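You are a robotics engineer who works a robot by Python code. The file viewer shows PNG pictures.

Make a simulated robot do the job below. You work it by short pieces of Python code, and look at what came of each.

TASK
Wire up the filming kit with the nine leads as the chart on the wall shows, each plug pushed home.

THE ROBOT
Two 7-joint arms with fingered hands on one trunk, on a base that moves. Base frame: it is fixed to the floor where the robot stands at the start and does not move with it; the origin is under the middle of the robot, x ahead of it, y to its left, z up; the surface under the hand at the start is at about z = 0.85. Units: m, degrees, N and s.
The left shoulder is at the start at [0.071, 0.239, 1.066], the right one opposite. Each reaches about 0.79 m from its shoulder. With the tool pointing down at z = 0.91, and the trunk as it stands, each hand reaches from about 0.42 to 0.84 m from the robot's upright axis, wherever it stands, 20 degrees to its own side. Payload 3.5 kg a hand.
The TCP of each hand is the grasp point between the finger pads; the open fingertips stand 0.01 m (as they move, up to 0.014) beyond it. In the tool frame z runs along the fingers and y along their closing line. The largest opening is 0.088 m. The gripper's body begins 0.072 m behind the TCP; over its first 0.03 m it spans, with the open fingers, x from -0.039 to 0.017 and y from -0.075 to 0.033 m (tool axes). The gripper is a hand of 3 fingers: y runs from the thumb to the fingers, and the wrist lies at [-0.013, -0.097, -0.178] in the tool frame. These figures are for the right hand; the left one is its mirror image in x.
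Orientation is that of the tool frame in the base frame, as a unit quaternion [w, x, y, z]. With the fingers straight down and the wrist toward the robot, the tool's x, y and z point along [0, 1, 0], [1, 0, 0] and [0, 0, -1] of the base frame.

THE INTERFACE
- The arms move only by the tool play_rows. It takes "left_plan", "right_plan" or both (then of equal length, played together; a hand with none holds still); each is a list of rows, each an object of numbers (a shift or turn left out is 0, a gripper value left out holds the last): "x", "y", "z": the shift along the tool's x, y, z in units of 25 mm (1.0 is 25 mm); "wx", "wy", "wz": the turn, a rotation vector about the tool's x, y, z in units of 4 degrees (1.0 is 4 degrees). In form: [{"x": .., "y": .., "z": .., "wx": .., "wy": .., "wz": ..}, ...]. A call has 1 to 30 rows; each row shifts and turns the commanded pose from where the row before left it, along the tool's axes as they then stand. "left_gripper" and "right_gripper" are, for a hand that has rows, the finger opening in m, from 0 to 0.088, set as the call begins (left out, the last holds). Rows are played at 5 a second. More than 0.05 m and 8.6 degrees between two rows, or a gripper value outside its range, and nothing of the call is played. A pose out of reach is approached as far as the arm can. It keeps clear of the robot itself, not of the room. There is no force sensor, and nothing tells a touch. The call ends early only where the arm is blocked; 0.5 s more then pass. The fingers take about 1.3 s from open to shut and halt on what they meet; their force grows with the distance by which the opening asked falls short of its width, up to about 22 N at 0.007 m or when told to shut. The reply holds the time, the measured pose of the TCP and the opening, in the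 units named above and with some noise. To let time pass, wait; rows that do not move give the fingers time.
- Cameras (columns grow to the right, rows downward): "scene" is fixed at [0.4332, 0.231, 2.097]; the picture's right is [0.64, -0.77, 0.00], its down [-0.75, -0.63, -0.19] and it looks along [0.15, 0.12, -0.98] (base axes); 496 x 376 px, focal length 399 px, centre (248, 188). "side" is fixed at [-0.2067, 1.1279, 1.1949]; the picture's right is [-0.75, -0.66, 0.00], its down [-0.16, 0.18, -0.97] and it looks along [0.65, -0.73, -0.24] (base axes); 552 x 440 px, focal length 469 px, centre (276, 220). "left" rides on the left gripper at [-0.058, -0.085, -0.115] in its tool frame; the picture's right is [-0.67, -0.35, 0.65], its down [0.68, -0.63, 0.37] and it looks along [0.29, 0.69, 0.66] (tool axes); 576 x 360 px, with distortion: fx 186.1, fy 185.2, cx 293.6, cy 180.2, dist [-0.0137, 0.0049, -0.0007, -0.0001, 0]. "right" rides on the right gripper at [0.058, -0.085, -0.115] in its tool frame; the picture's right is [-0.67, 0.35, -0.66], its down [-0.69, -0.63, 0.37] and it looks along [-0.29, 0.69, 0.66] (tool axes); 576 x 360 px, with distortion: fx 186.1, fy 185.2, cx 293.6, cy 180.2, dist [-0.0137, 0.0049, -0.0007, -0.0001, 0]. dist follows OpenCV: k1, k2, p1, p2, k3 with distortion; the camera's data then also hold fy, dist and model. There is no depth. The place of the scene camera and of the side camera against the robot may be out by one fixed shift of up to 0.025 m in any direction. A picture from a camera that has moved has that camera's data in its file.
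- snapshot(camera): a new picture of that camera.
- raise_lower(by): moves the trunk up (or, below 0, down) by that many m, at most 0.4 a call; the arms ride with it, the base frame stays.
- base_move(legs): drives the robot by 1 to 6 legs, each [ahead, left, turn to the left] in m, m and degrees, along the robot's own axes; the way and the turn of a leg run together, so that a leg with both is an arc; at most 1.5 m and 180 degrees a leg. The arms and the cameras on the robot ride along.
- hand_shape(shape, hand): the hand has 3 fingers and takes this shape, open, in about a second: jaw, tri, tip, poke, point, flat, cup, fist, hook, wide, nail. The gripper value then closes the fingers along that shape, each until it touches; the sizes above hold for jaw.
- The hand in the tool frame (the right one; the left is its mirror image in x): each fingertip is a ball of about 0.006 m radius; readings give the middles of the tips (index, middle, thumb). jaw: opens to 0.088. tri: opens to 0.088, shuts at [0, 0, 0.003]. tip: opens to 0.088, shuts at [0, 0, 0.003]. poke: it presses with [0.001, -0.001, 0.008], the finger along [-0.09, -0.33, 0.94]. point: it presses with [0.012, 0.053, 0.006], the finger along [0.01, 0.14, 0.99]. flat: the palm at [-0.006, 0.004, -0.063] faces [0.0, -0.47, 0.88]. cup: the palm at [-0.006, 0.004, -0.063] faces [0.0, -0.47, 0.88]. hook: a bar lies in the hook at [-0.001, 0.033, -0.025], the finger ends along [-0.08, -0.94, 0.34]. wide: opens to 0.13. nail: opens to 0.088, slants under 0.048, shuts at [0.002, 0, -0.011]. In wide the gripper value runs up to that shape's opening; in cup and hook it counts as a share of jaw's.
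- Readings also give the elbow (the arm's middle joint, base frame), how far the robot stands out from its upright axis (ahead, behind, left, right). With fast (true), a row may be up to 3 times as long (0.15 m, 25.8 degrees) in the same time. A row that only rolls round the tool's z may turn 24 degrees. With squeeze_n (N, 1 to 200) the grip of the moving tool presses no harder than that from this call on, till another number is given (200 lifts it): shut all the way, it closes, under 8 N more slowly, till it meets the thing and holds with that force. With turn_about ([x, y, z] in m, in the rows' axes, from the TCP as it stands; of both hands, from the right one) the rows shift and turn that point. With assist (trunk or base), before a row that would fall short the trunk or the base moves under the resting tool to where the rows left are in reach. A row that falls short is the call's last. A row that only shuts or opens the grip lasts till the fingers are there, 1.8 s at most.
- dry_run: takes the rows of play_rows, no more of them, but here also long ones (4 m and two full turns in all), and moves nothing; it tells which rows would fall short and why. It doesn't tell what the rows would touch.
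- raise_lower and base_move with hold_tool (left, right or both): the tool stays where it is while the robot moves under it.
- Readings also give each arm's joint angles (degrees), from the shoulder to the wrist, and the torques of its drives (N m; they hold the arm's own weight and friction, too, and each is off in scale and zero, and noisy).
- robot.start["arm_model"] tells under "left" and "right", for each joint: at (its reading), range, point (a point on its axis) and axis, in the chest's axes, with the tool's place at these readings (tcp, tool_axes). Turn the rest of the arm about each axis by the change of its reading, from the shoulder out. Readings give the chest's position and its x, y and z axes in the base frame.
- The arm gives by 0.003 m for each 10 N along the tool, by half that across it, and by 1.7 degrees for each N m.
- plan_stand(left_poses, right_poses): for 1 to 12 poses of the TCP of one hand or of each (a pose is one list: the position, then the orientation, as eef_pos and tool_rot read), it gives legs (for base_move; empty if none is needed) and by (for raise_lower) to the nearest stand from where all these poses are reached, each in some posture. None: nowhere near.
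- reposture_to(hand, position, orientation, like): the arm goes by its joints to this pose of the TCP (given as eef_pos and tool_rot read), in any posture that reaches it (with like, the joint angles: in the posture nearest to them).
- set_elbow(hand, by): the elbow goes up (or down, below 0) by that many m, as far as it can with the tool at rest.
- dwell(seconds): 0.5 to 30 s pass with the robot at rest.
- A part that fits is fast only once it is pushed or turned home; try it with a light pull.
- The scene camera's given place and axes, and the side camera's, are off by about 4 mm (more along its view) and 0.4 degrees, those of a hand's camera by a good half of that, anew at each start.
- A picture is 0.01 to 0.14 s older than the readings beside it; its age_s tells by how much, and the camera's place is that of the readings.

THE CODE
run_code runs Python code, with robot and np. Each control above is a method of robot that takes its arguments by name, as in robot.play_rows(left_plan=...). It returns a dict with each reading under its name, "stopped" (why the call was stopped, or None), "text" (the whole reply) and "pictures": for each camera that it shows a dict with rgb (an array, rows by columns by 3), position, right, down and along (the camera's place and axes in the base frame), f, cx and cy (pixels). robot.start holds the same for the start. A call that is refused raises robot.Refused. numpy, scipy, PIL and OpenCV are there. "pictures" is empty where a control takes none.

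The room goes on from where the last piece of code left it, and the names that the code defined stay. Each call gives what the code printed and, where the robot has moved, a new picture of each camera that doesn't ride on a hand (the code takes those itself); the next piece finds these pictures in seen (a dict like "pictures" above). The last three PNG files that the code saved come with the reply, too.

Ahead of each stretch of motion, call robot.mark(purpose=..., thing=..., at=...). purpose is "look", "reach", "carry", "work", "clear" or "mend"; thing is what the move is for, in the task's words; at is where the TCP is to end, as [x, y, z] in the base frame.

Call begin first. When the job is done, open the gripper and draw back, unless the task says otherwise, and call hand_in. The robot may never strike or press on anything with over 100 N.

Request:
begin()

```text
The code runs in /workdir/runs/start0.
clock: 0.0
left_eef_pos: [0.3128, 0.4333, 1.1688]
left_tool_rot: [-0.001, 0.708, 0.706, -0.001]
left_width: 0.0876
left_shape: jaw
left_fingertips: [[-0.0043, 0.0493, 0.0014], [0.0095, 0.0489, 0.0038], [-0.0003, -0.0504, 0.0011]]
left_joint angles: [-38.6, 93.0, 107.7, 111.6, 154.7, -130.4, 71.8]
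left_joint torques: [0.74, 6.06, 3.61, -1.9, -0.1, 0.14, 0.04]
left_elbow: [0.0512, 0.5309, 1.1339]
right_eef_pos: [0.4626, 0.0669, 1.1836]
right_tool_rot: [0.0, 0.707, 0.707, 0.0]
right_width: 0.0874
right_shape: jaw
right_fingertips: [[0.0054, 0.0496, 0.0015], [-0.009, 0.05, 0.0032], [0.0003, -0.0507, 0.0014]]
right_joint angles: [152.7, 37.0, -87.4, 85.0, -109.6, 105.3, -133.6]
right_joint torques: [7.72, 4.48, 3.28, -2.48, -0.17, -0.21, -0.05]
right_elbow: [0.2934, -0.2233, 1.3221]
trunk travel left (down, up): [-0.15, 0.305]
robot x, y, heading: [-0.0015, -0.0013, -0.1]
stands out: [0.527, 0.234, 0.604, 0.296]
chest position: [0.0461, 0.0021, 1.0662]
chest axes: [[0.9697, -0.0004, -0.2444], [0.0, 1.0, -0.0018], [0.2444, 0.0018, 0.9697]]
at 0 s; pictures: scene, side
```

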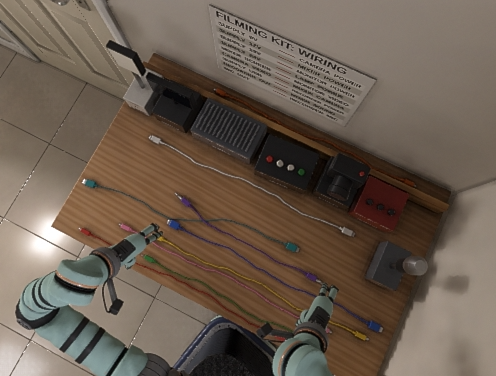

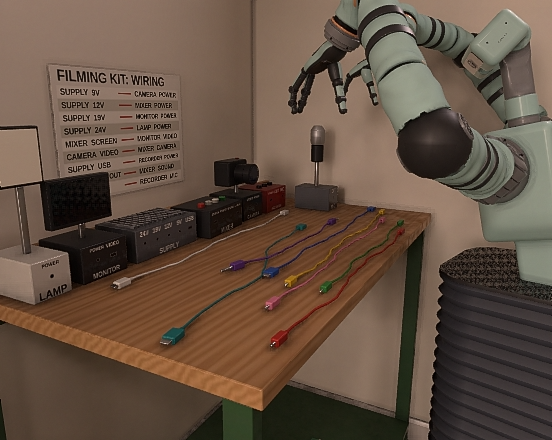

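```python
import numpy as np, cv2, os, json
from PIL import Image
print(os.getcwd())
print(robot.start.keys())
print({k:v for k,v in robot.start.items() if k not in('pictures','text')})
for k,p in robot.start['pictures'].items():
    print(k,{a:b for a,b in p.items() if a!='rgb'})
def save(img,name,s=1,crop=None):
    if isinstance(img,dict): img=img['rgb']
    img=np.asarray(img).astype(np.uint8)
    if crop is not None:
        x0,y0,x1,y1=crop; img=img[y0:y1,x0:x1]
    if s!=1: img=cv2.resize(img,None,fx=s,fy=s,interpolation=cv2.INTER_CUBIC)
    Image.fromarray(img).save(name)
L=robot.snapshot(camera='left'); R=robot.snapshot(camera='right')
print(L.keys())
print({a:b for a,b in L['pictures']['left'].items() if a!='rgb'})
save(L['pictures']['left'],'l.png',2.5); save(R['pictures']['right'],'r.png',2.5)
save(robot.start['pictures']['scene'],'sc.png',3)
```

```text
/workdir/runs/start0
dict_keys(['stopped', 'text', 'clock', 'left_eef_pos', 'left_tool_rot', 'left_width', 'left_shape', 'left_fingertips', 'left_joint angles', 'left_joint torques', 'left_elbow', 'right_eef_pos', 'right_tool_rot', 'right_width', 'right_shape', 'right_fingertips', 'right_joint angles', 'right_joint torques', 'right_elbow', 'trunk travel left (down, up)', 'robot x, y, heading', 'stands out', 'chest position', 'chest axes', 'pictures', 'arm_model'])
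{'stopped': None, 'clock': 0.0, 'left_eef_pos': [0.3128, 0.4333, 1.1688], 'left_tool_rot': [-0.001, 0.708, 0.706, -0.001], 'left_width': 0.0876, 'left_shape': 'jaw', 'left_fingertips': [[-0.0043, 0.0493, 0.0014], [0.0095, 0.0489, 0.0038], [-0.0003, -0.0504, 0.0011]], 'left_joint angles': [-38.6, 93.0, 107.7, 111.6, 154.7, -130.4, 71.8], 'left_joint torques': [0.74, 6.06, 3.61, -1.9, -0.1, 0.14, 0.04], 'left_elbow': [0.0512, 0.5309, 1.1339], 'right_eef_pos': [0.4626, 0.0669, 1.1836], 'right_tool_rot': [0.0, 0.707, 0.707, 0.0], 'right_width': 0.0874, 'right_shape': 'jaw', 'right_fingertips': [[0.0054, 0.0496, 0.0015], [-0.009, 0.05, 0.0032], [0.0003, -0.0507, 0.0014]], 'right_joint angles': [152.7, 37.0, -87.4, 85.0, -109.6, 105.3, -133.6], 'right_joint torques': [7.72, 4.48, 3.28, -2.48, -0.17, -0.21, -0.05], 'right_elbow': [0.2934, -0.2233, 1.3221], 'trunk travel left (down, up)': [-0.15, 0.305], 'robot x, y, heading': [-0.0015, -0.0013, -0.1], 'stands out': [0.527, 0.234, 0.604, 0.296], 'chest position': [0.0461, 0.0021, 1.0662], 'chest axes': [[0.9697, -0.0004, -0.2444], [0.0, 1.0, -0.0018], [0.2444, 0.0018, 0.9697]], 'arm_model': {'left': {'at': [-38.59, 92.97, 107.68, 111.65, 154.69, -130.39, 71.81], 'range': [[-66.0, 170.0], [-23.0, 147.0], [-147.0, 147.0], [2.0, 144.0], [-164.0, 164.0], [-164.0, 164.0], [-172.0, 172.0]], 'point': [[0.0368, 0.1711, 0.001], [0.0244, 0.2372, 0.0052], [0.0105, 0.3259, 0.0146], [-0.0123, 0.5317, 0.0638], [0.021, 0.5204, 0.1531], [0.0927, 0.4413, 0.3156], [0.1356, 0.4414, 0.2812]], 'axis': [[0.0012, -0.9548, -0.2972], [0.7831, 0.1857, -0.5935], [0.1539, -0.9826, -0.1044], [0.9292, 0.1799, -0.323], [-0.3692, 0.4065, -0.8357], [-0.905, -0.2691, -0.3295], [-0.78, -0.0017, 0.6257]], 'slides': [False, False, False, False, False, False, False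], 'tcp': [0.2304, 0.4291, 0.1671], 'tool_axes': [[0.0003, 1.0, 0.0031], [0.9692, -0.001, 0.2464], [0.2464, 0.0029, -0.9692]]}, 'right': {'at': [152.68, 37.04, -87.44, 85.02, -109.64, 105.29, -133.6], 'range': [[-66.0, 170.0], [-23.0, 147.0], [-147.0, 147.0], [2.0, 144.0], [-164.0, 164.0], [-164.0, 164.0], [-172.0, 172.0]], 'point': [[0.037, -0.175, 0.0004], [0.0461, -0.2313, 0.0362], [0.0848, -0.2384, 0.1175], [0.1787, -0.2263, 0.3081], [0.2047, -0.1412, 0.3439], [0.2343, 0.0497, 0.3653], [0.2771, 0.0498, 0.3308]], 'axis': [[-0.0004, -0.9559, 0.2938], [0.8897, -0.1345, -0.4364], [0.4294, -0.0788, 0.8997], [-0.8957, 0.0902, 0.4354], [0.1523, 0.9822, 0.1099], [-0.0039, 0.5994, -0.8005], [0.7793, 0.0027, -0.6266]], 'slides': [False, False, False, False, False, False, False], 'tcp': [0.3718, 0.0629, 0.2167], 'tool_axes': [[-0.0012, 1.0, 0.0028], [0.9694, 0.0005, 0.2453], [0.2453, 0.003, -0.9694]]}}}
scene {'position': array([0.4332, 0.231 , 2.097 ]), 'right': array([ 0.6419, -0.7668,  0.    ]), 'down': array([-0.7523, -0.6298, -0.1933]), 'along': array([ 0.1482,  0.1241, -0.9811]), 'f': 399.3, 'cx': 248.0, 'cy': 188.0, 'age_s': 0.038}
right {'position': array([0.3792, 0.1256, 1.2998]), 'right': array([ 0.3491, -0.6705,  0.6546]), 'down': array([-0.6307, -0.6849, -0.3652]), 'along': array([ 0.6931, -0.2854, -0.6619]), 'f': 186.1, 'cx': 293.6, 'cy': 180.2, 'fy': 185.2, 'dist': array([-0.0137,  0.0049, -0.0007, -0.0001,  0.    ]), 'model': 'radial', 'age_s': 0.037}
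left {'position': array([0.2275, 0.3744, 1.2859]), 'right': array([-0.3503, -0.671 , -0.6535]), 'down': array([-0.6287,  0.6856, -0.367 ]), 'along': array([ 0.6943,  0.2824, -0.662 ]), 'f': 186.1, 'cx': 293.6, 'cy': 180.2, 'fy': 185.2, 'dist': array([-0.0137,  0.0049, -0.0007, -0.0001,  0.    ]), 'model': 'radial', 'age_s': 0.023}
side {'position': array([-0.2067,  1.1279,  1.1949]), 'right': array([-0.7476, -0.6641,  0.    ]), 'down': array([-0.1584,  0.1783, -0.9712]), 'along': array([ 0.645 , -0.7261, -0.2385]), 'f': 469.2, 'cx': 276.0, 'cy': 220.0, 'age_s': 0.05}
dict_keys(['stopped', 'text', 'taken', 'pictures'])
{'position': array([0.2275, 0.3744, 1.2859]), 'right': array([-0.3503, -0.671 , -0.6535]), 'down': array([-0.6287,  0.6856, -0.367 ]), 'along': array([ 0.6943,  0.2824, -0.662 ]), 'f': 186.1, 'cx': 293.6, 'cy': 180.2, 'fy': 185.2, 'dist': array([-0.0137,  0.0049, -0.0007, -0.0001,  0.    ]), 'model': 'radial', 'age_s': 0.023}
at 0 s; pictures: l.png, r.png, sc.png
```

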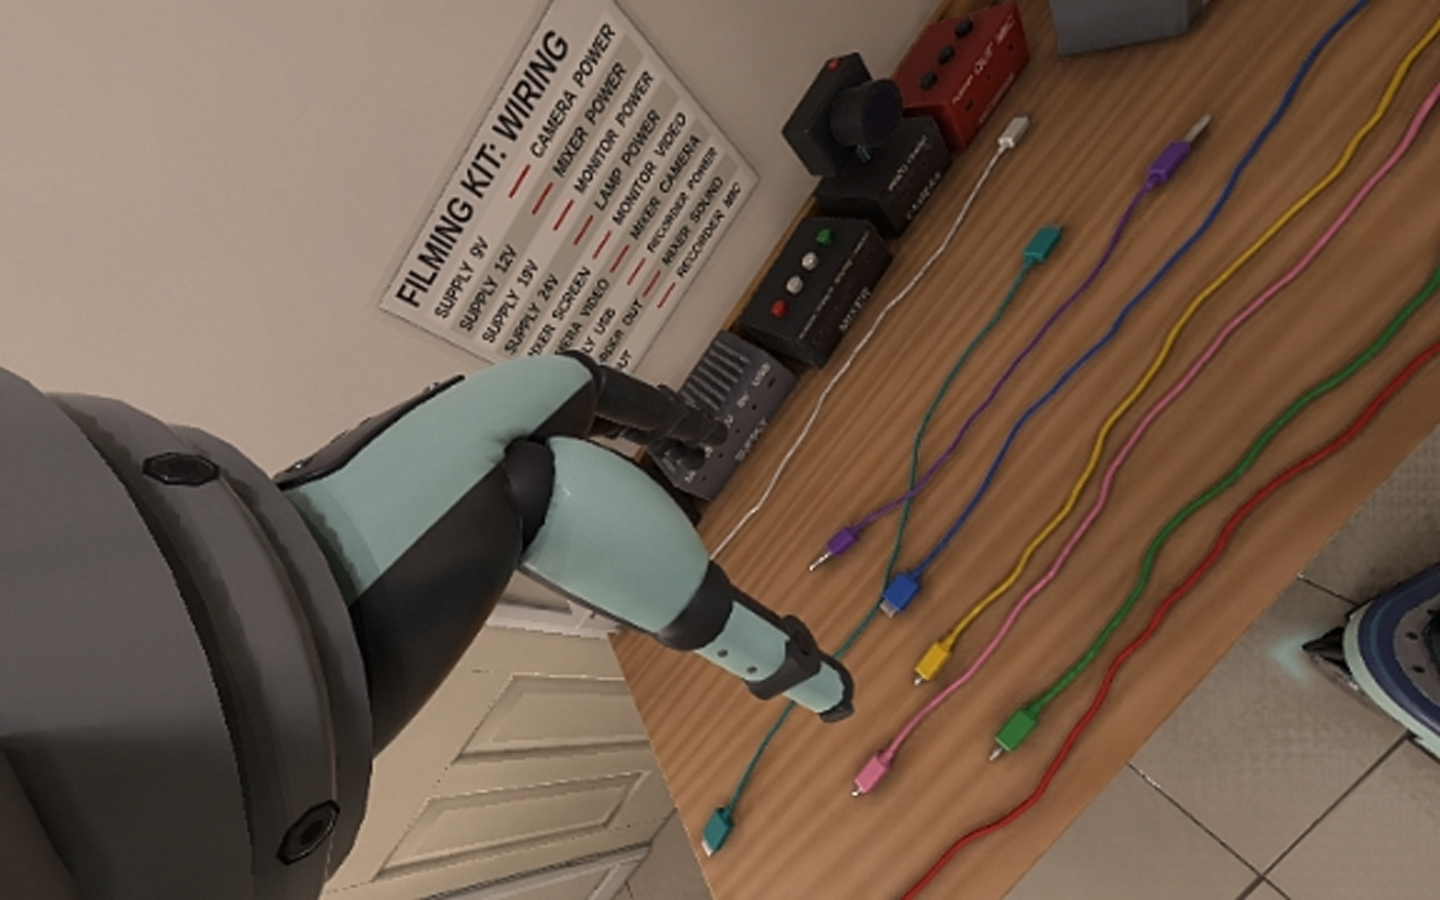

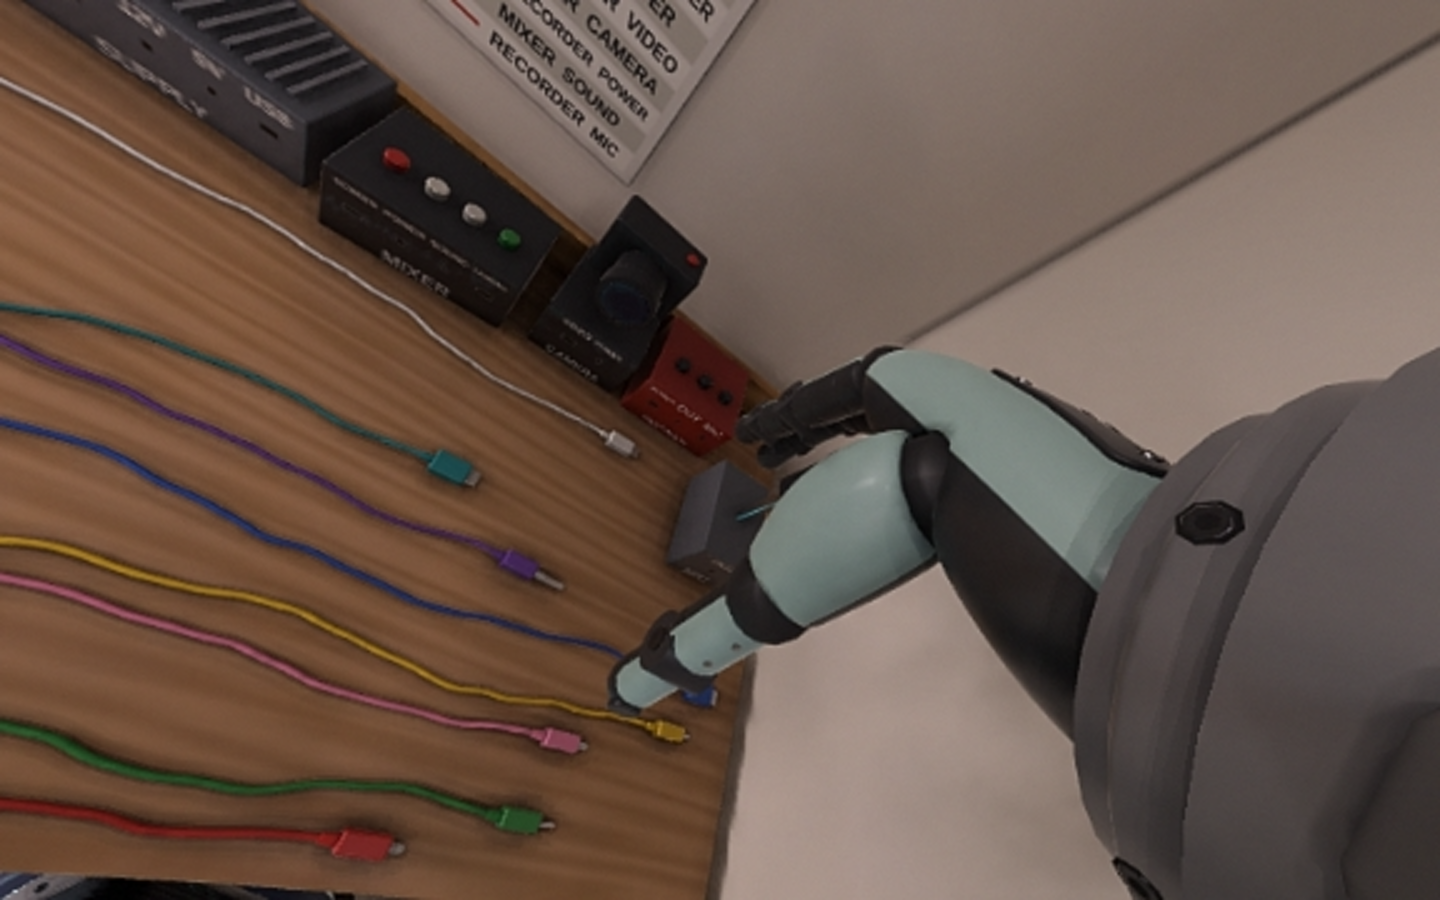

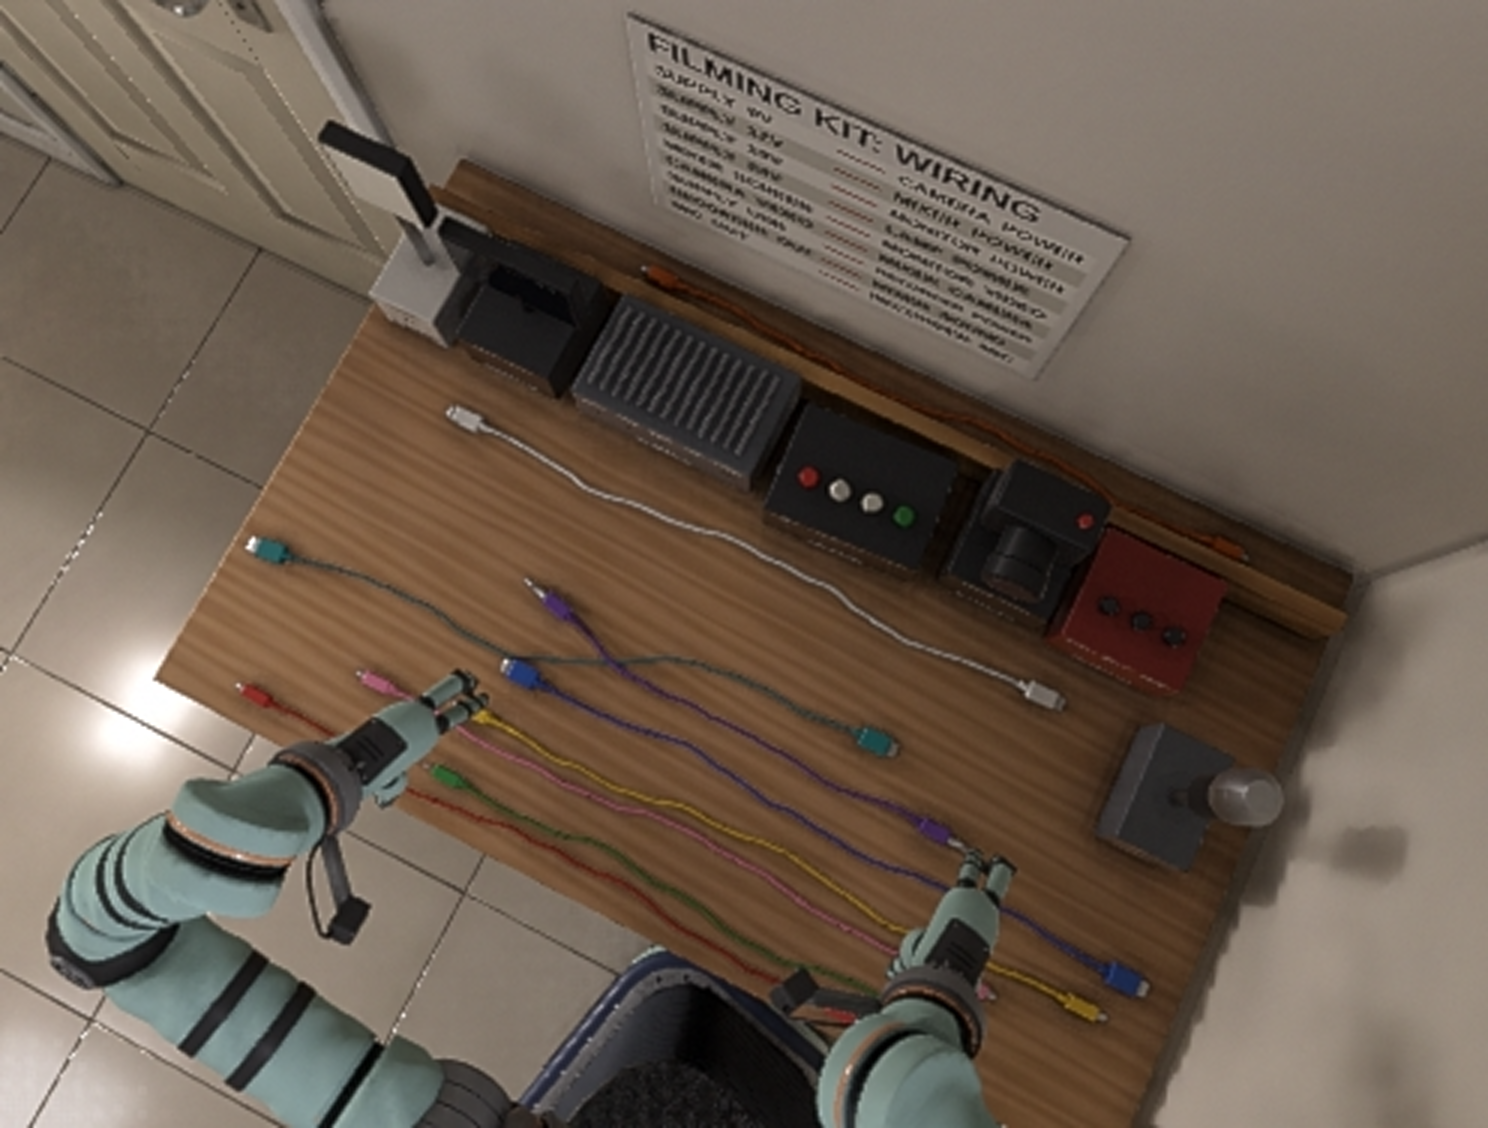

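```python
def snap(cam,n=1):
    ps=[robot.snapshot(camera=cam)['pictures'][cam] for _ in range(n)]
    p=dict(ps[-1]); p['rgb']=np.mean([q['rgb'].astype(float) for q in ps],0)
    return p
S0={c:snap(c,8) for c in['scene','side','left','right']}
def gam(img,g=0.6):
    if isinstance(img,dict): img=img['rgb']
    return np.clip(255*(img/255.)**g,0,255)
save(gam(S0['side'],0.7),'side.png',3)
save(gam(S0['side'],0.6),'side2.png',6,(0,50,260,320))
save(gam(S0['side'],0.6),'side3.png',6,(180,120,440,300))
```

```text
at 0 s; pictures: side.png, side2.png, side3.png
```

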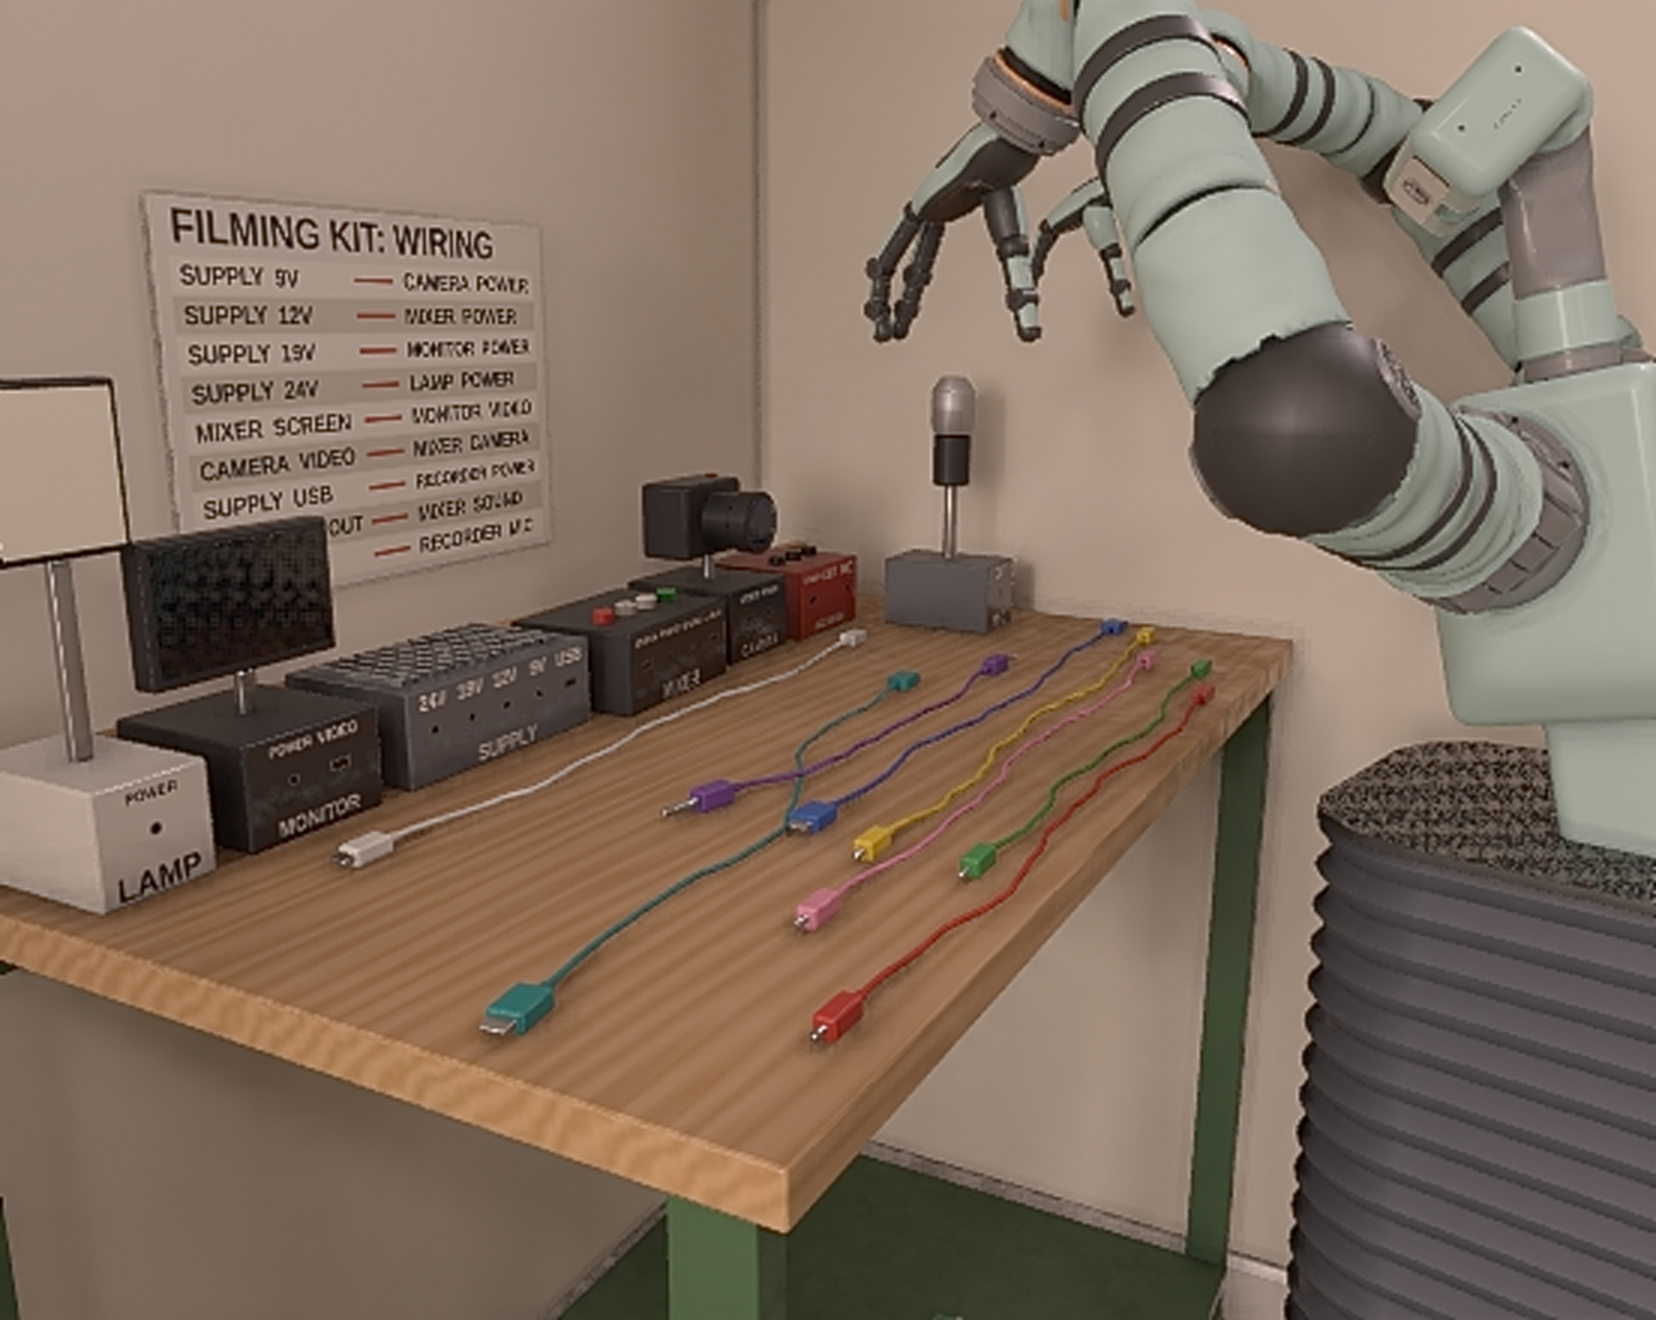

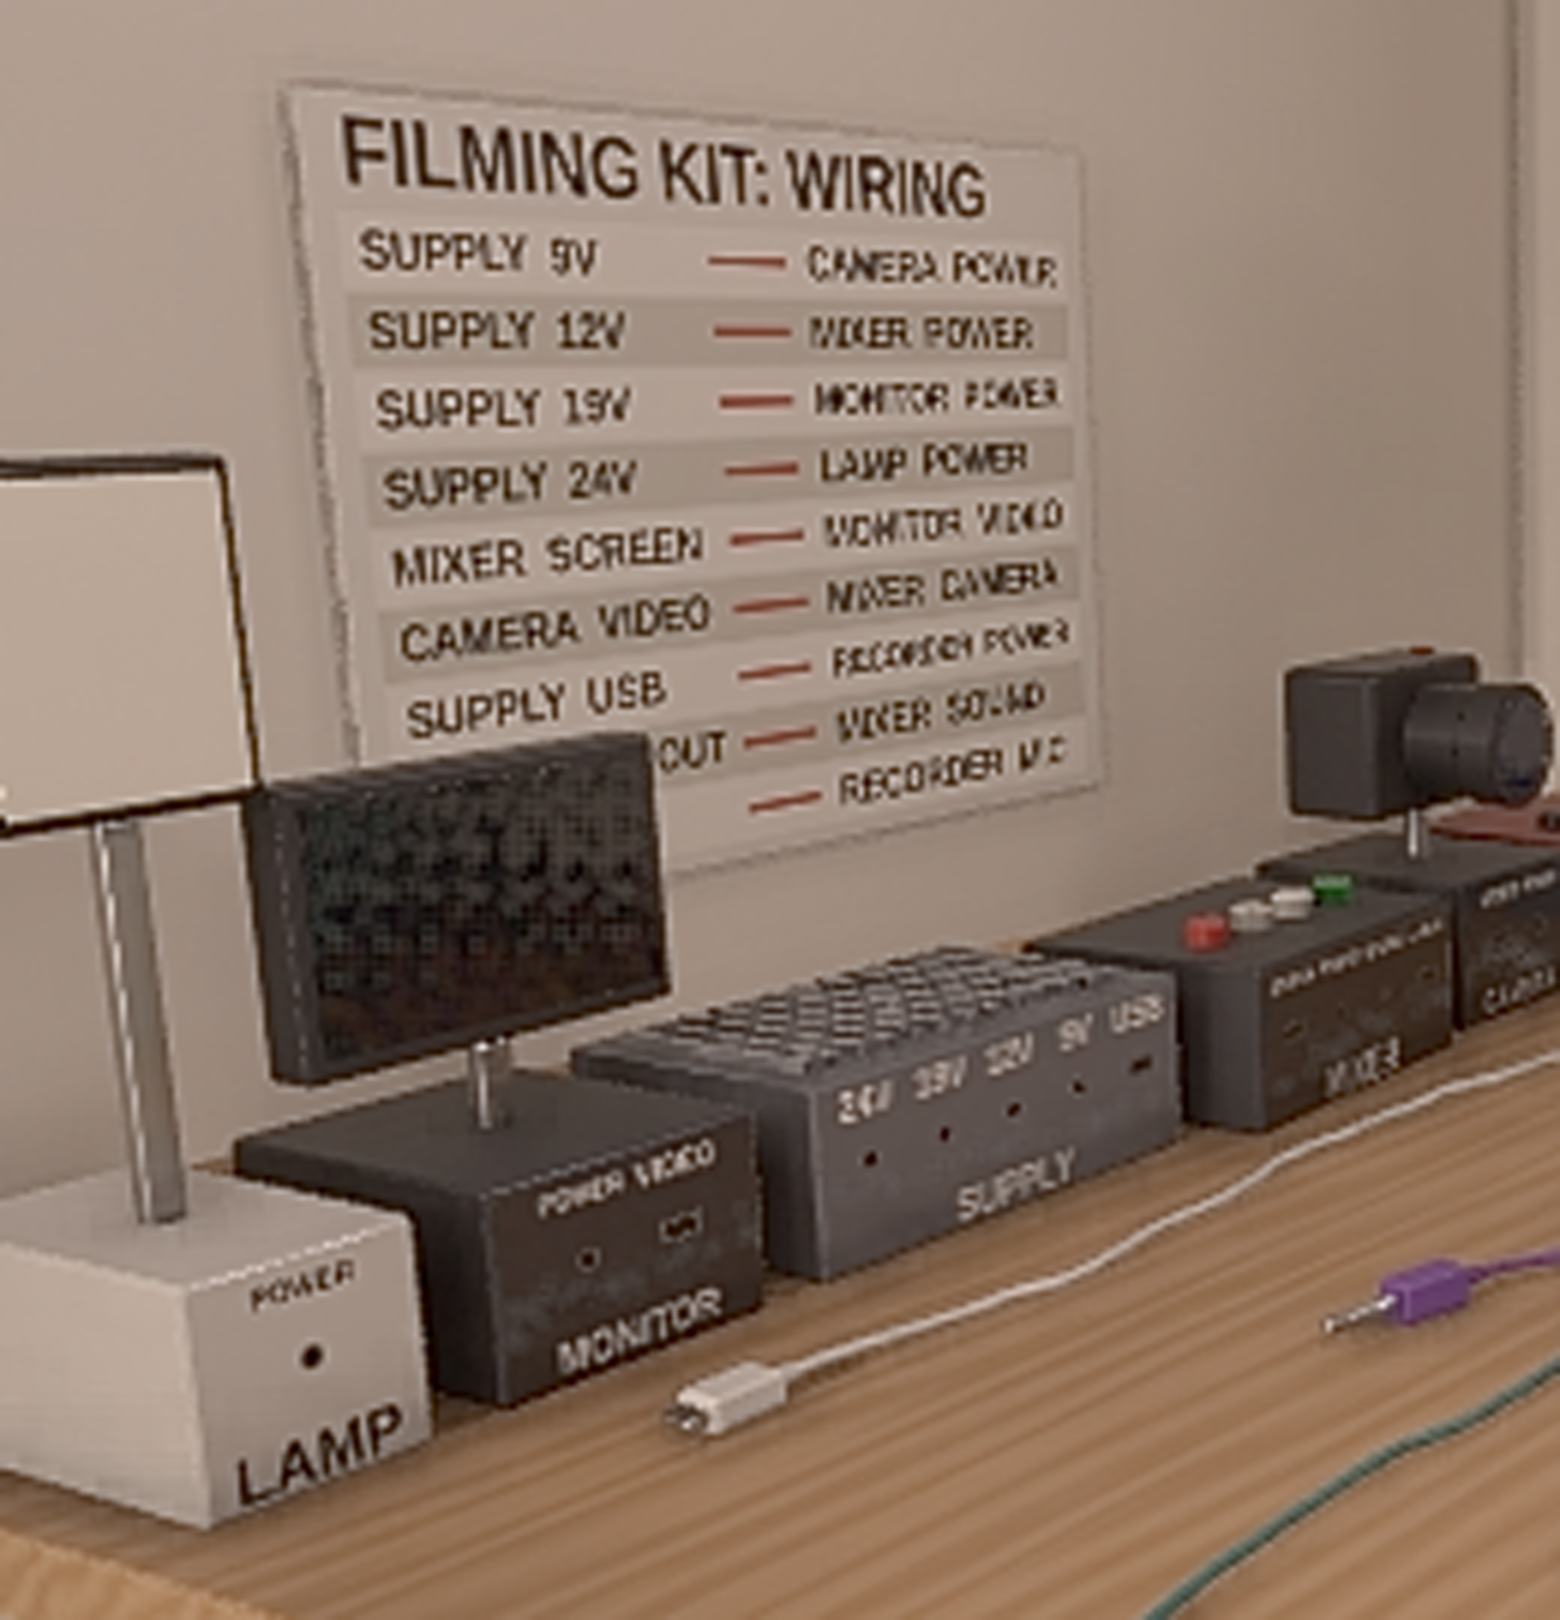

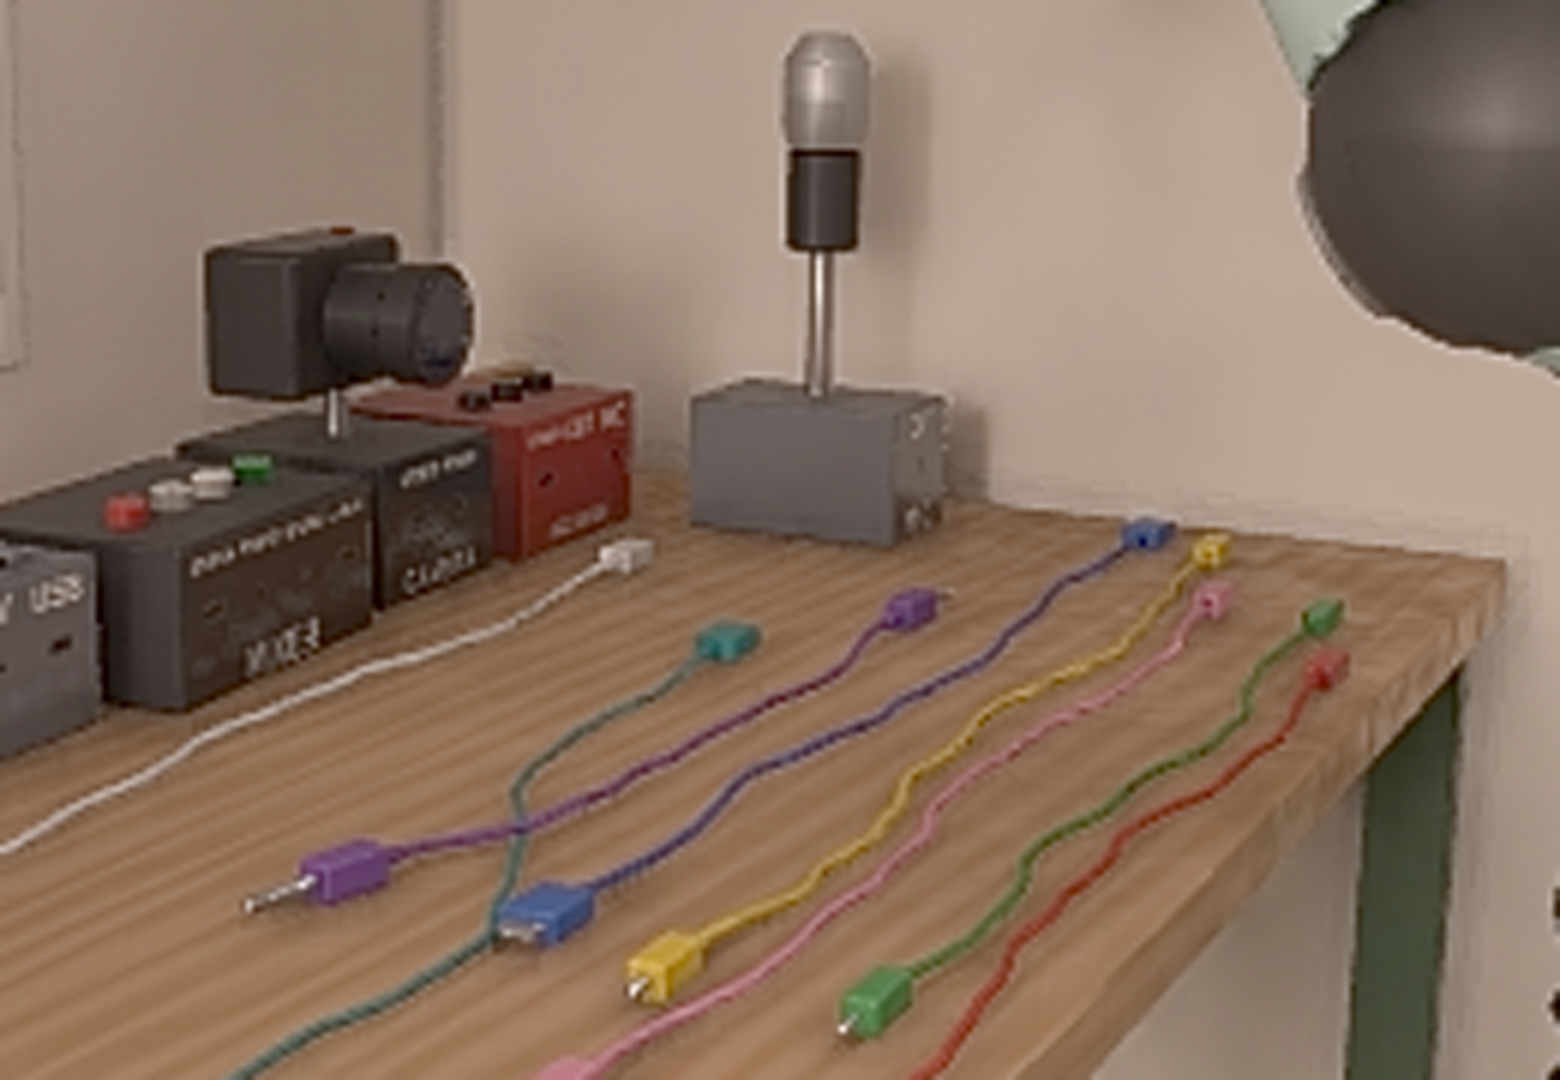

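```python
save(gam(S0['scene'],0.55),'a.png',6,(195,70,460,230))
def tile(ims,cols):
    h=max(i.shape[0] for i in ims); w=max(i.shape[1] for i in ims)
    rows=(len(ims)+cols-1)//cols
    o=np.zeros((rows*h,cols*w,3))
    for k,i in enumerate(ims):
        r,c=divmod(k,cols); o[r*h:r*h+i.shape[0],c*w:c*w+i.shape[1]]=i
    return o
def crop(p,u,v,r=20,s=8,g=0.7):
    im=gam(p,g); im=np.pad(im,((r,r),(r,r),(0,0)))
    u=int(round(u));v=int(round(v))
    return np.clip(cv2.resize(im[v:v+2*r,u:u+2*r],None,fx=s,fy=s,interpolation=cv2.INTER_CUBIC),0,255)
pl=[(1015,132),(1043,243),(1178,152),(835,548),(900,595),(932,663),(870,775),(1014,733),(716,832)]
save(tile([crop(S0['left'],u/2.5,v/2.5,20,10) for u,v in pl],3),'b.png')
pl=[(622,445),(455,468),(528,568),(700,697),(668,732),(563,741),(525,822),(368,845)]
save(tile([crop(S0['right'],u/2.5,v/2.5,20,10) for u,v in pl],3),'c.png')
```

```text
at 0 s; pictures: a.png, b.png, c.png
```

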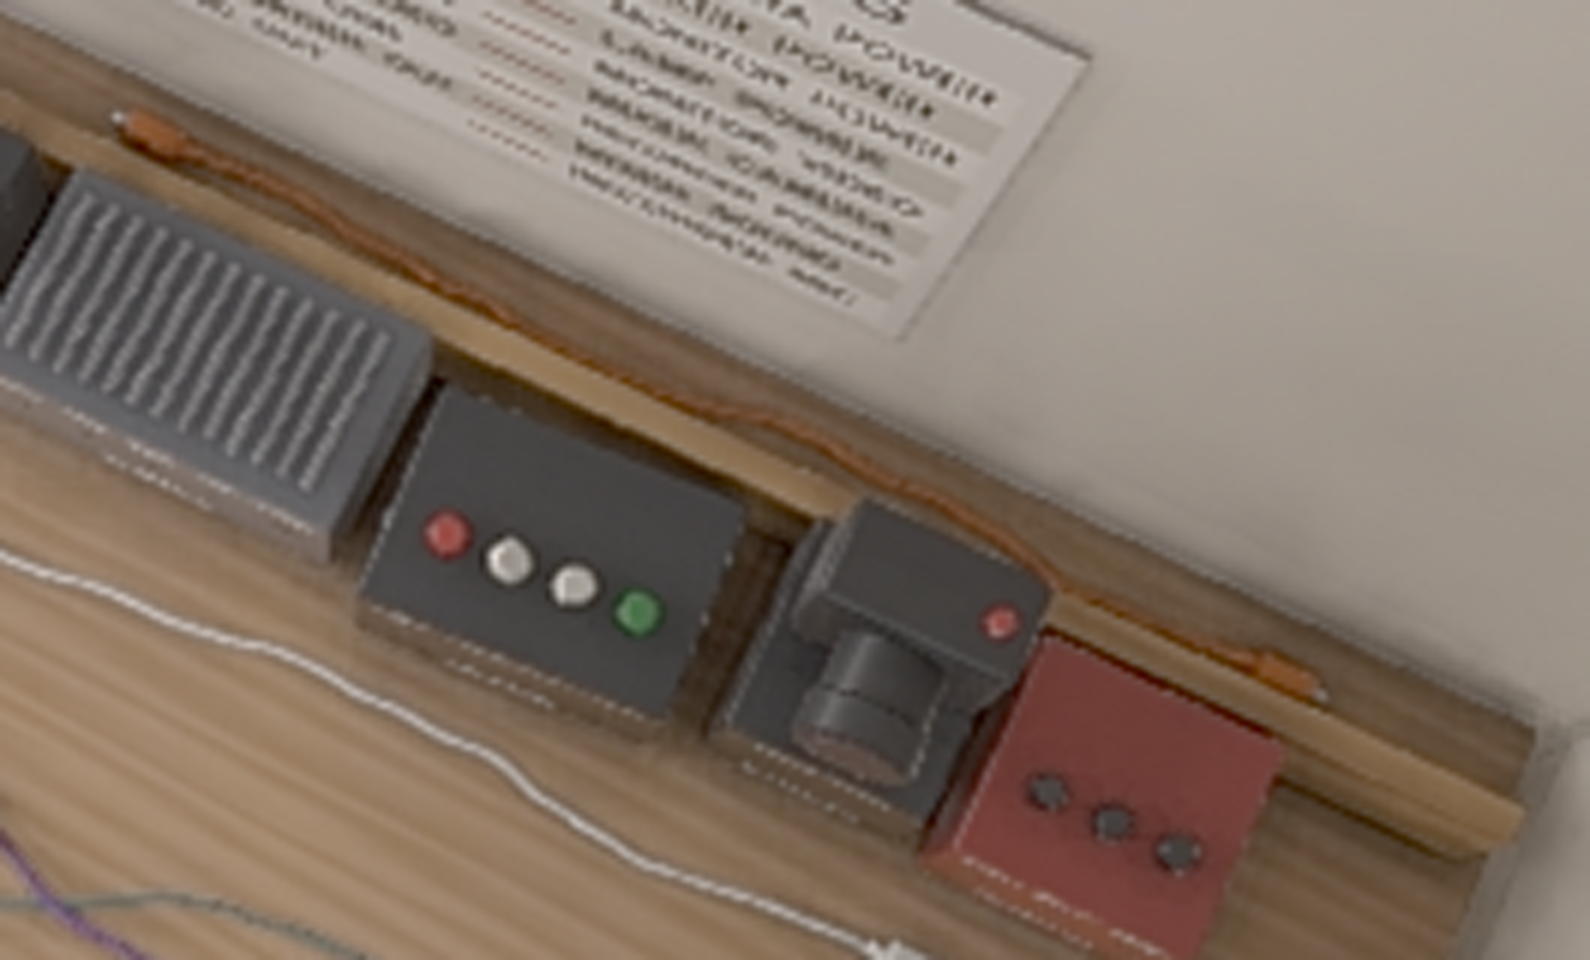

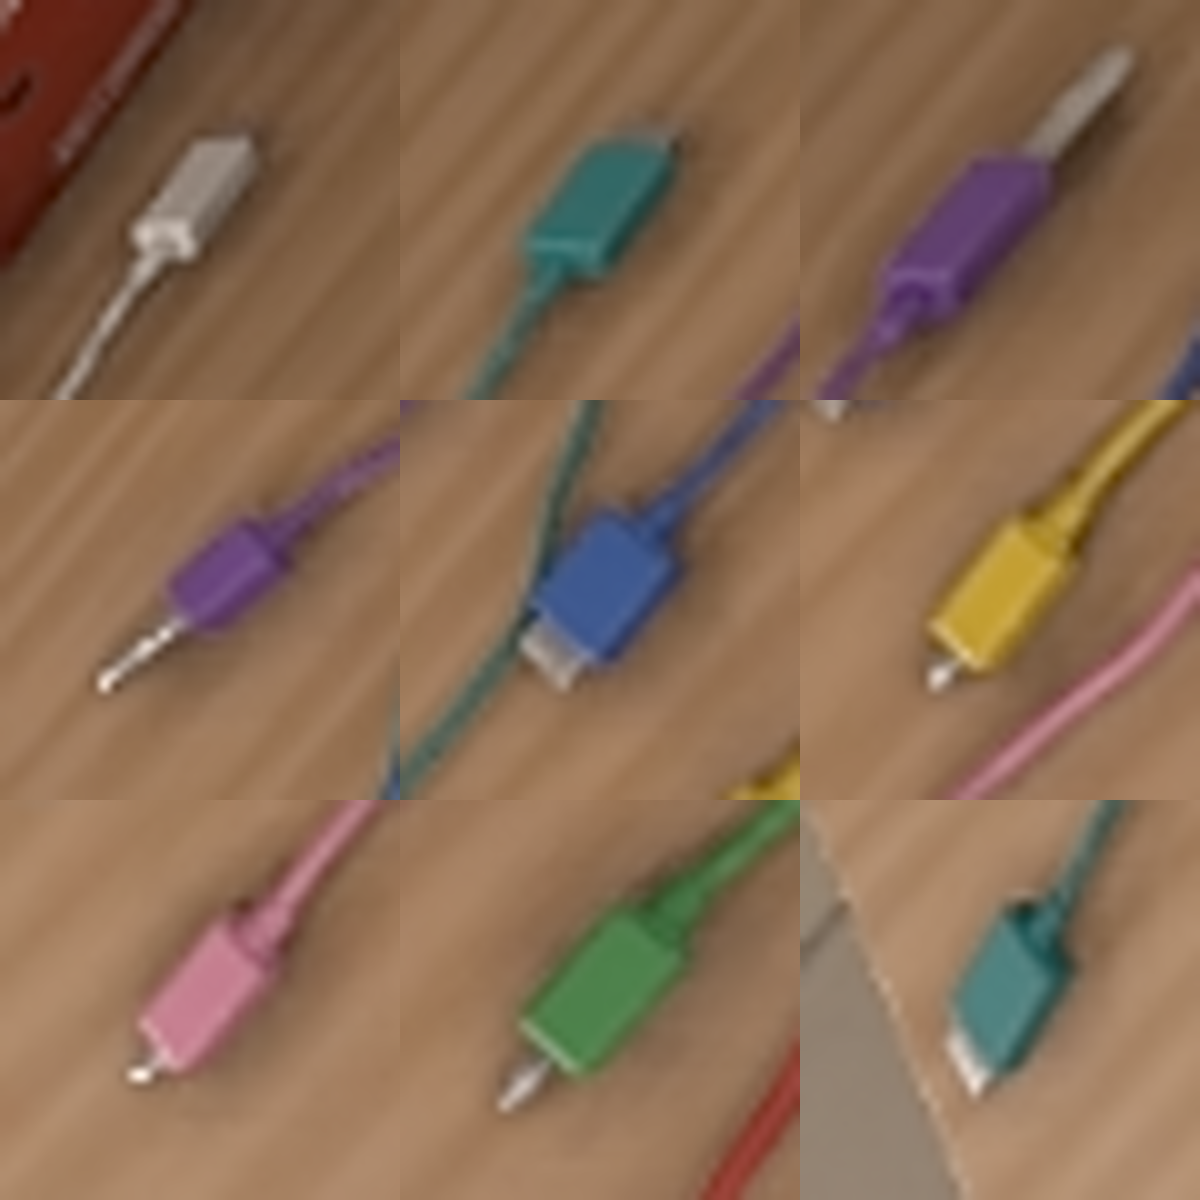

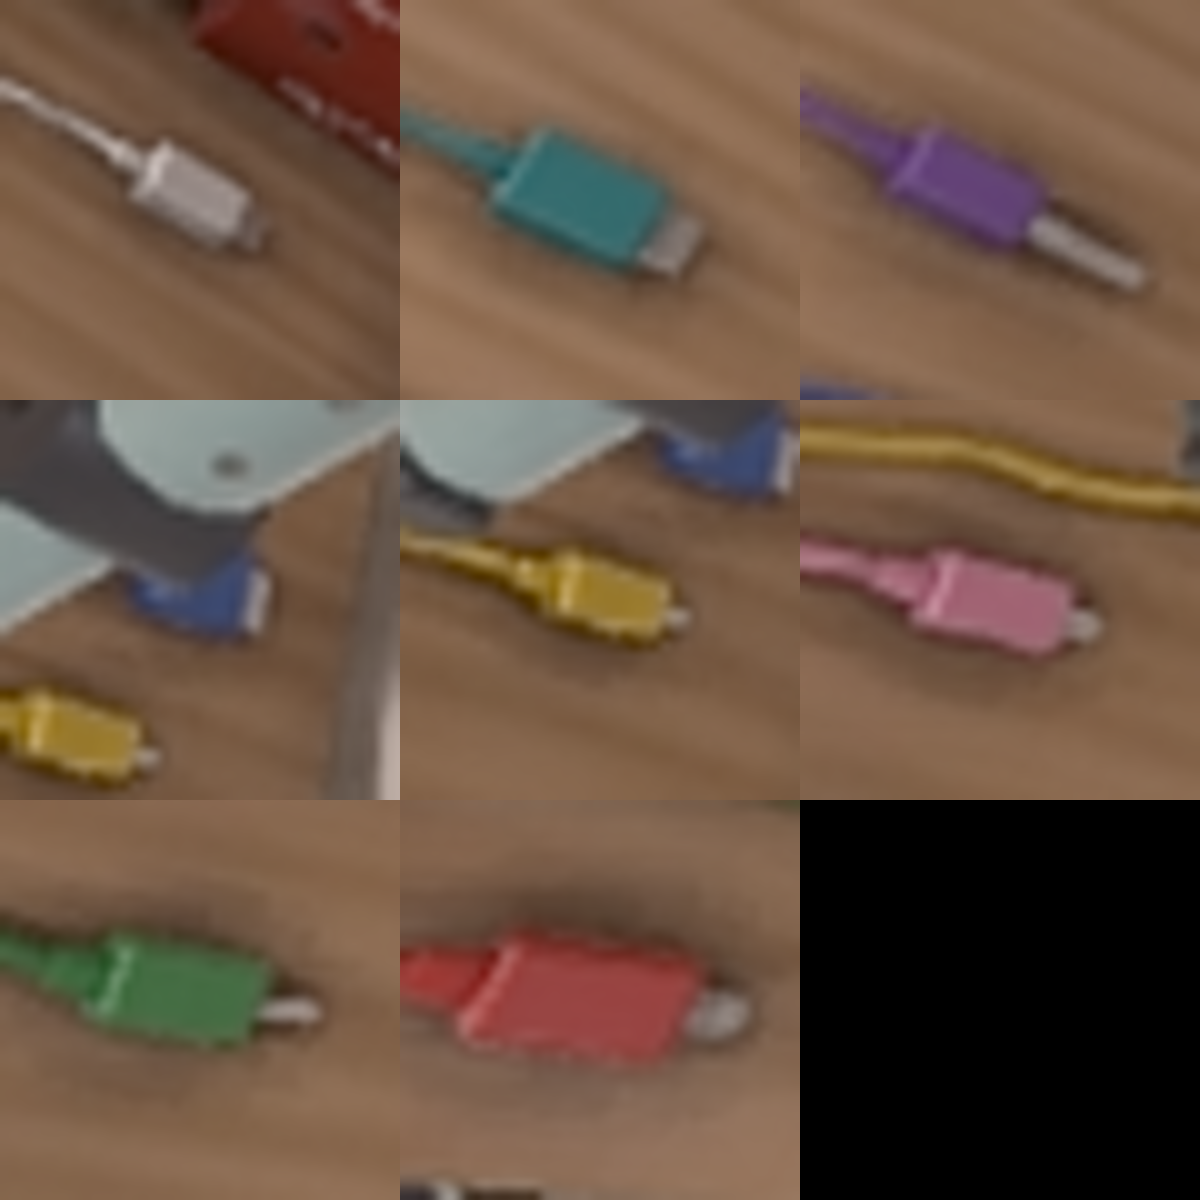

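```python
from scipy.spatial.transform import Rotation as Rot
from scipy.optimize import least_squares
np.set_printoptions(precision=4,suppress=True,linewidth=160)
def camR(p):
    M=np.array([p['right'],p['down'],p['along']]).T
    u,s,vt=np.linalg.svd(M); return u@vt
def proj(p,X):
    X=np.atleast_2d(np.asarray(X,float)); c=(X-p['position'])@camR(p)
    x=c[:,0]/c[:,2]; y=c[:,1]/c[:,2]
    if 'dist' in p:
        k1,k2,p1,p2,k3=p['dist']; r2=x*x+y*y; f=1+k1*r2+k2*r2*r2
        x,y=x*f+2*p1*x*y+p2*(r2+2*x*x), y*f+p1*(r2+2*y*y)+2*p2*x*y
    return np.stack([p['f']*x+p['cx'],p.get('fy',p['f'])*y+p['cy']],1)
def ray(p,uv):
    x0=(uv[0]-p['cx'])/p['f']; y0=(uv[1]-p['cy'])/p.get('fy',p['f']); x,y=x0,y0
    if 'dist' in p:
        k1,k2,p1,p2,k3=p['dist']
        for _ in range(30):
            r2=x*x+y*y; f=1+k1*r2+k2*r2*r2
            x,y=(x0-(2*p1*x*y+p2*(r2+2*x*x)))/f,(y0-(p1*(r2+2*y*y)+2*p2*x*y))/f
    d=camR(p)@np.array([x,y,1.]); return d/np.linalg.norm(d)
def onz(p,uv,z):
    d=ray(p,uv); return p['position']+d*(z-p['position'][2])/d[2]
def tri(obs):
    A=np.zeros((3,3));b=np.zeros(3)
    for p,uv in obs:
        d=ray(p,uv); M=np.eye(3)-np.outer(d,d); A+=M; b+=M@p['position']
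    X=np.linalg.solve(A,b)
    return X,[np.round(proj(p,X)[0]-uv,1) for p,uv in obs]
def ortho(p,O,ex,ey,w,h,res=0.001,g=0.7):
    # picture of plane: O = top-left corner, ex right, ey down
    nx=int(round(w/res)); ny=int(round(h/res))
    gx,gy=np.meshgrid((np.arange(nx)+.5)*res,(np.arange(ny)+.5)*res)
    X=np.asarray(O)+gx.reshape(-1,1)*np.asarray(ex)+gy.reshape(-1,1)*np.asarray(ey)
    uv=proj(p,X)-PIXOFF
    z=(X-p['position'])@np.asarray(p['along']); uv[z<0.01]=-100
    im=cv2.remap(gam(p,g).astype(np.float32),uv[:,0].reshape(ny,nx).astype(np.float32),uv[:,1].reshape(ny,nx).astype(np.float32),cv2.INTER_CUBIC)
    return np.clip(im,0,255)
PIXOFF=0.5
c={'sc':S0['scene'],'si':S0['side'],'l':S0['left'],'r':S0['right']}
sc={'sc':3,'si':3,'l':2.5,'r':2.5}
pts={'whiteR':dict(sc=(1043,693),si=(852,636),l=(1014,130),r=(620,443)),
'tealR':dict(sc=(875,740),si=(903,680),l=(1043,243),r=(451,466)),
'purR':dict(sc=(935,829),si=(994,663),l=(1171,158),r=(518,563)),
'purL':dict(sc=(557,605),si=(712,795),l=(841,541)),
'bluL':dict(sc=(520,675),si=(815,815),l=(902,591)),
'grnL':dict(sc=(446,776),si=(978,859),l=(1016,729)),
'tealL':dict(sc=(268,550),si=(522,1005),l=(718,829)),
'pinkL':dict(sc=(376,682),si=(818,908),l=(872,773)),
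'yelR':dict(sc=(1080,1006),si=(1145,635),r=(667,731)),
'redbtn':dict(sc=(807,476),si=(603,613),l=(779,308),r=(397,157)),
'grnbtn':dict(sc=(904,515),si=(666,592),l=(825,236),r=(510,237)),
}
for k,v in pts.items():
    ob=[(c[a],np.array(b)/sc[a]) for a,b in v.items()]
    print(k,*tri(ob))
    if 'l' in v and 'r' in v: print('   hand only',*tri([(c[a],np.array(v[a])/sc[a]) for a in 'lr']))
```

```text
whiteR [0.7053 0.0656 0.8735] [array([-1. ,  1.5]), array([-0.3,  0.9]), array([-1.6, -0.1]), array([ 1.4, -0.1])]
   hand only [0.6971 0.0683 0.8777] [array([-0.5, -0.1]), array([-0.1,  0.4])]
tealR [0.5603 0.1652 0.8734] [array([-0.1,  1.4]), array([-0.7,  0.4]), array([-1.7, -0.3]), array([-0.1,  0.4])]
   hand only [0.5594 0.1646 0.8723] [array([-1.1, -0.1]), array([-0.3,  1.1])]
purR [0.5296 0.0668 0.8763] [array([-0.7,  1.1]), array([-0.6,  0.3]), array([-2.4,  0.1]), array([0.8, 1. ])]
   hand only [0.5267 0.0684 0.8788] [array([-1.8,  0.1]), array([-0.3,  1.4])]
purL [0.4582 0.5005 0.8753] [array([0.7, 1.7]), array([-0.6,  0.5]), array([-1.9,  0.2])]
bluL [0.3812 0.4807 0.875 ] [array([1.2, 1.6]), array([-0.6,  0.1]), array([-2.1,  1.1])]
grnL [0.2583 0.4708 0.8744] [array([1.1, 1.3]), array([-1.2, -0.1]), array([-1.6,  1.6])]
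tealL [0.3109 0.7676 0.8722] [array([2.2, 1.7]), array([-1. ,  1.6]), array([-3.1,  1.5])]
pinkL [0.2822 0.5886 0.8733] [array([1.5, 1.5]), array([-1. ,  0.4]), array([-2.1,  1.5])]
yelR [ 0.4907 -0.1431  0.8732] [array([-0.8, -0. ]), array([-1.2,  0.4]), array([1.3, 1.5])]
redbtn [0.7126 0.3806 0.9439] [array([0.7, 2. ]), array([0. , 1.9]), array([-1.7, -0.4]), array([-0.1, -1.7])]
   hand only [0.7107 0.3783 0.9408] [array([-0.3, -0.1]), array([-0.1,  0.5])]
grnbtn [0.7418 0.2833 0.9443] [array([-0. ,  2.1]), array([-0.1,  1.7]), array([-1.7, -0.5]), array([ 0.7, -1. ])]
   hand only [0.7378 0.2818 0.9425] [array([-0.4, -0.1]), array([-0.2,  0.5])]
at 0 s; pictures: none, as the robot has not moved
```

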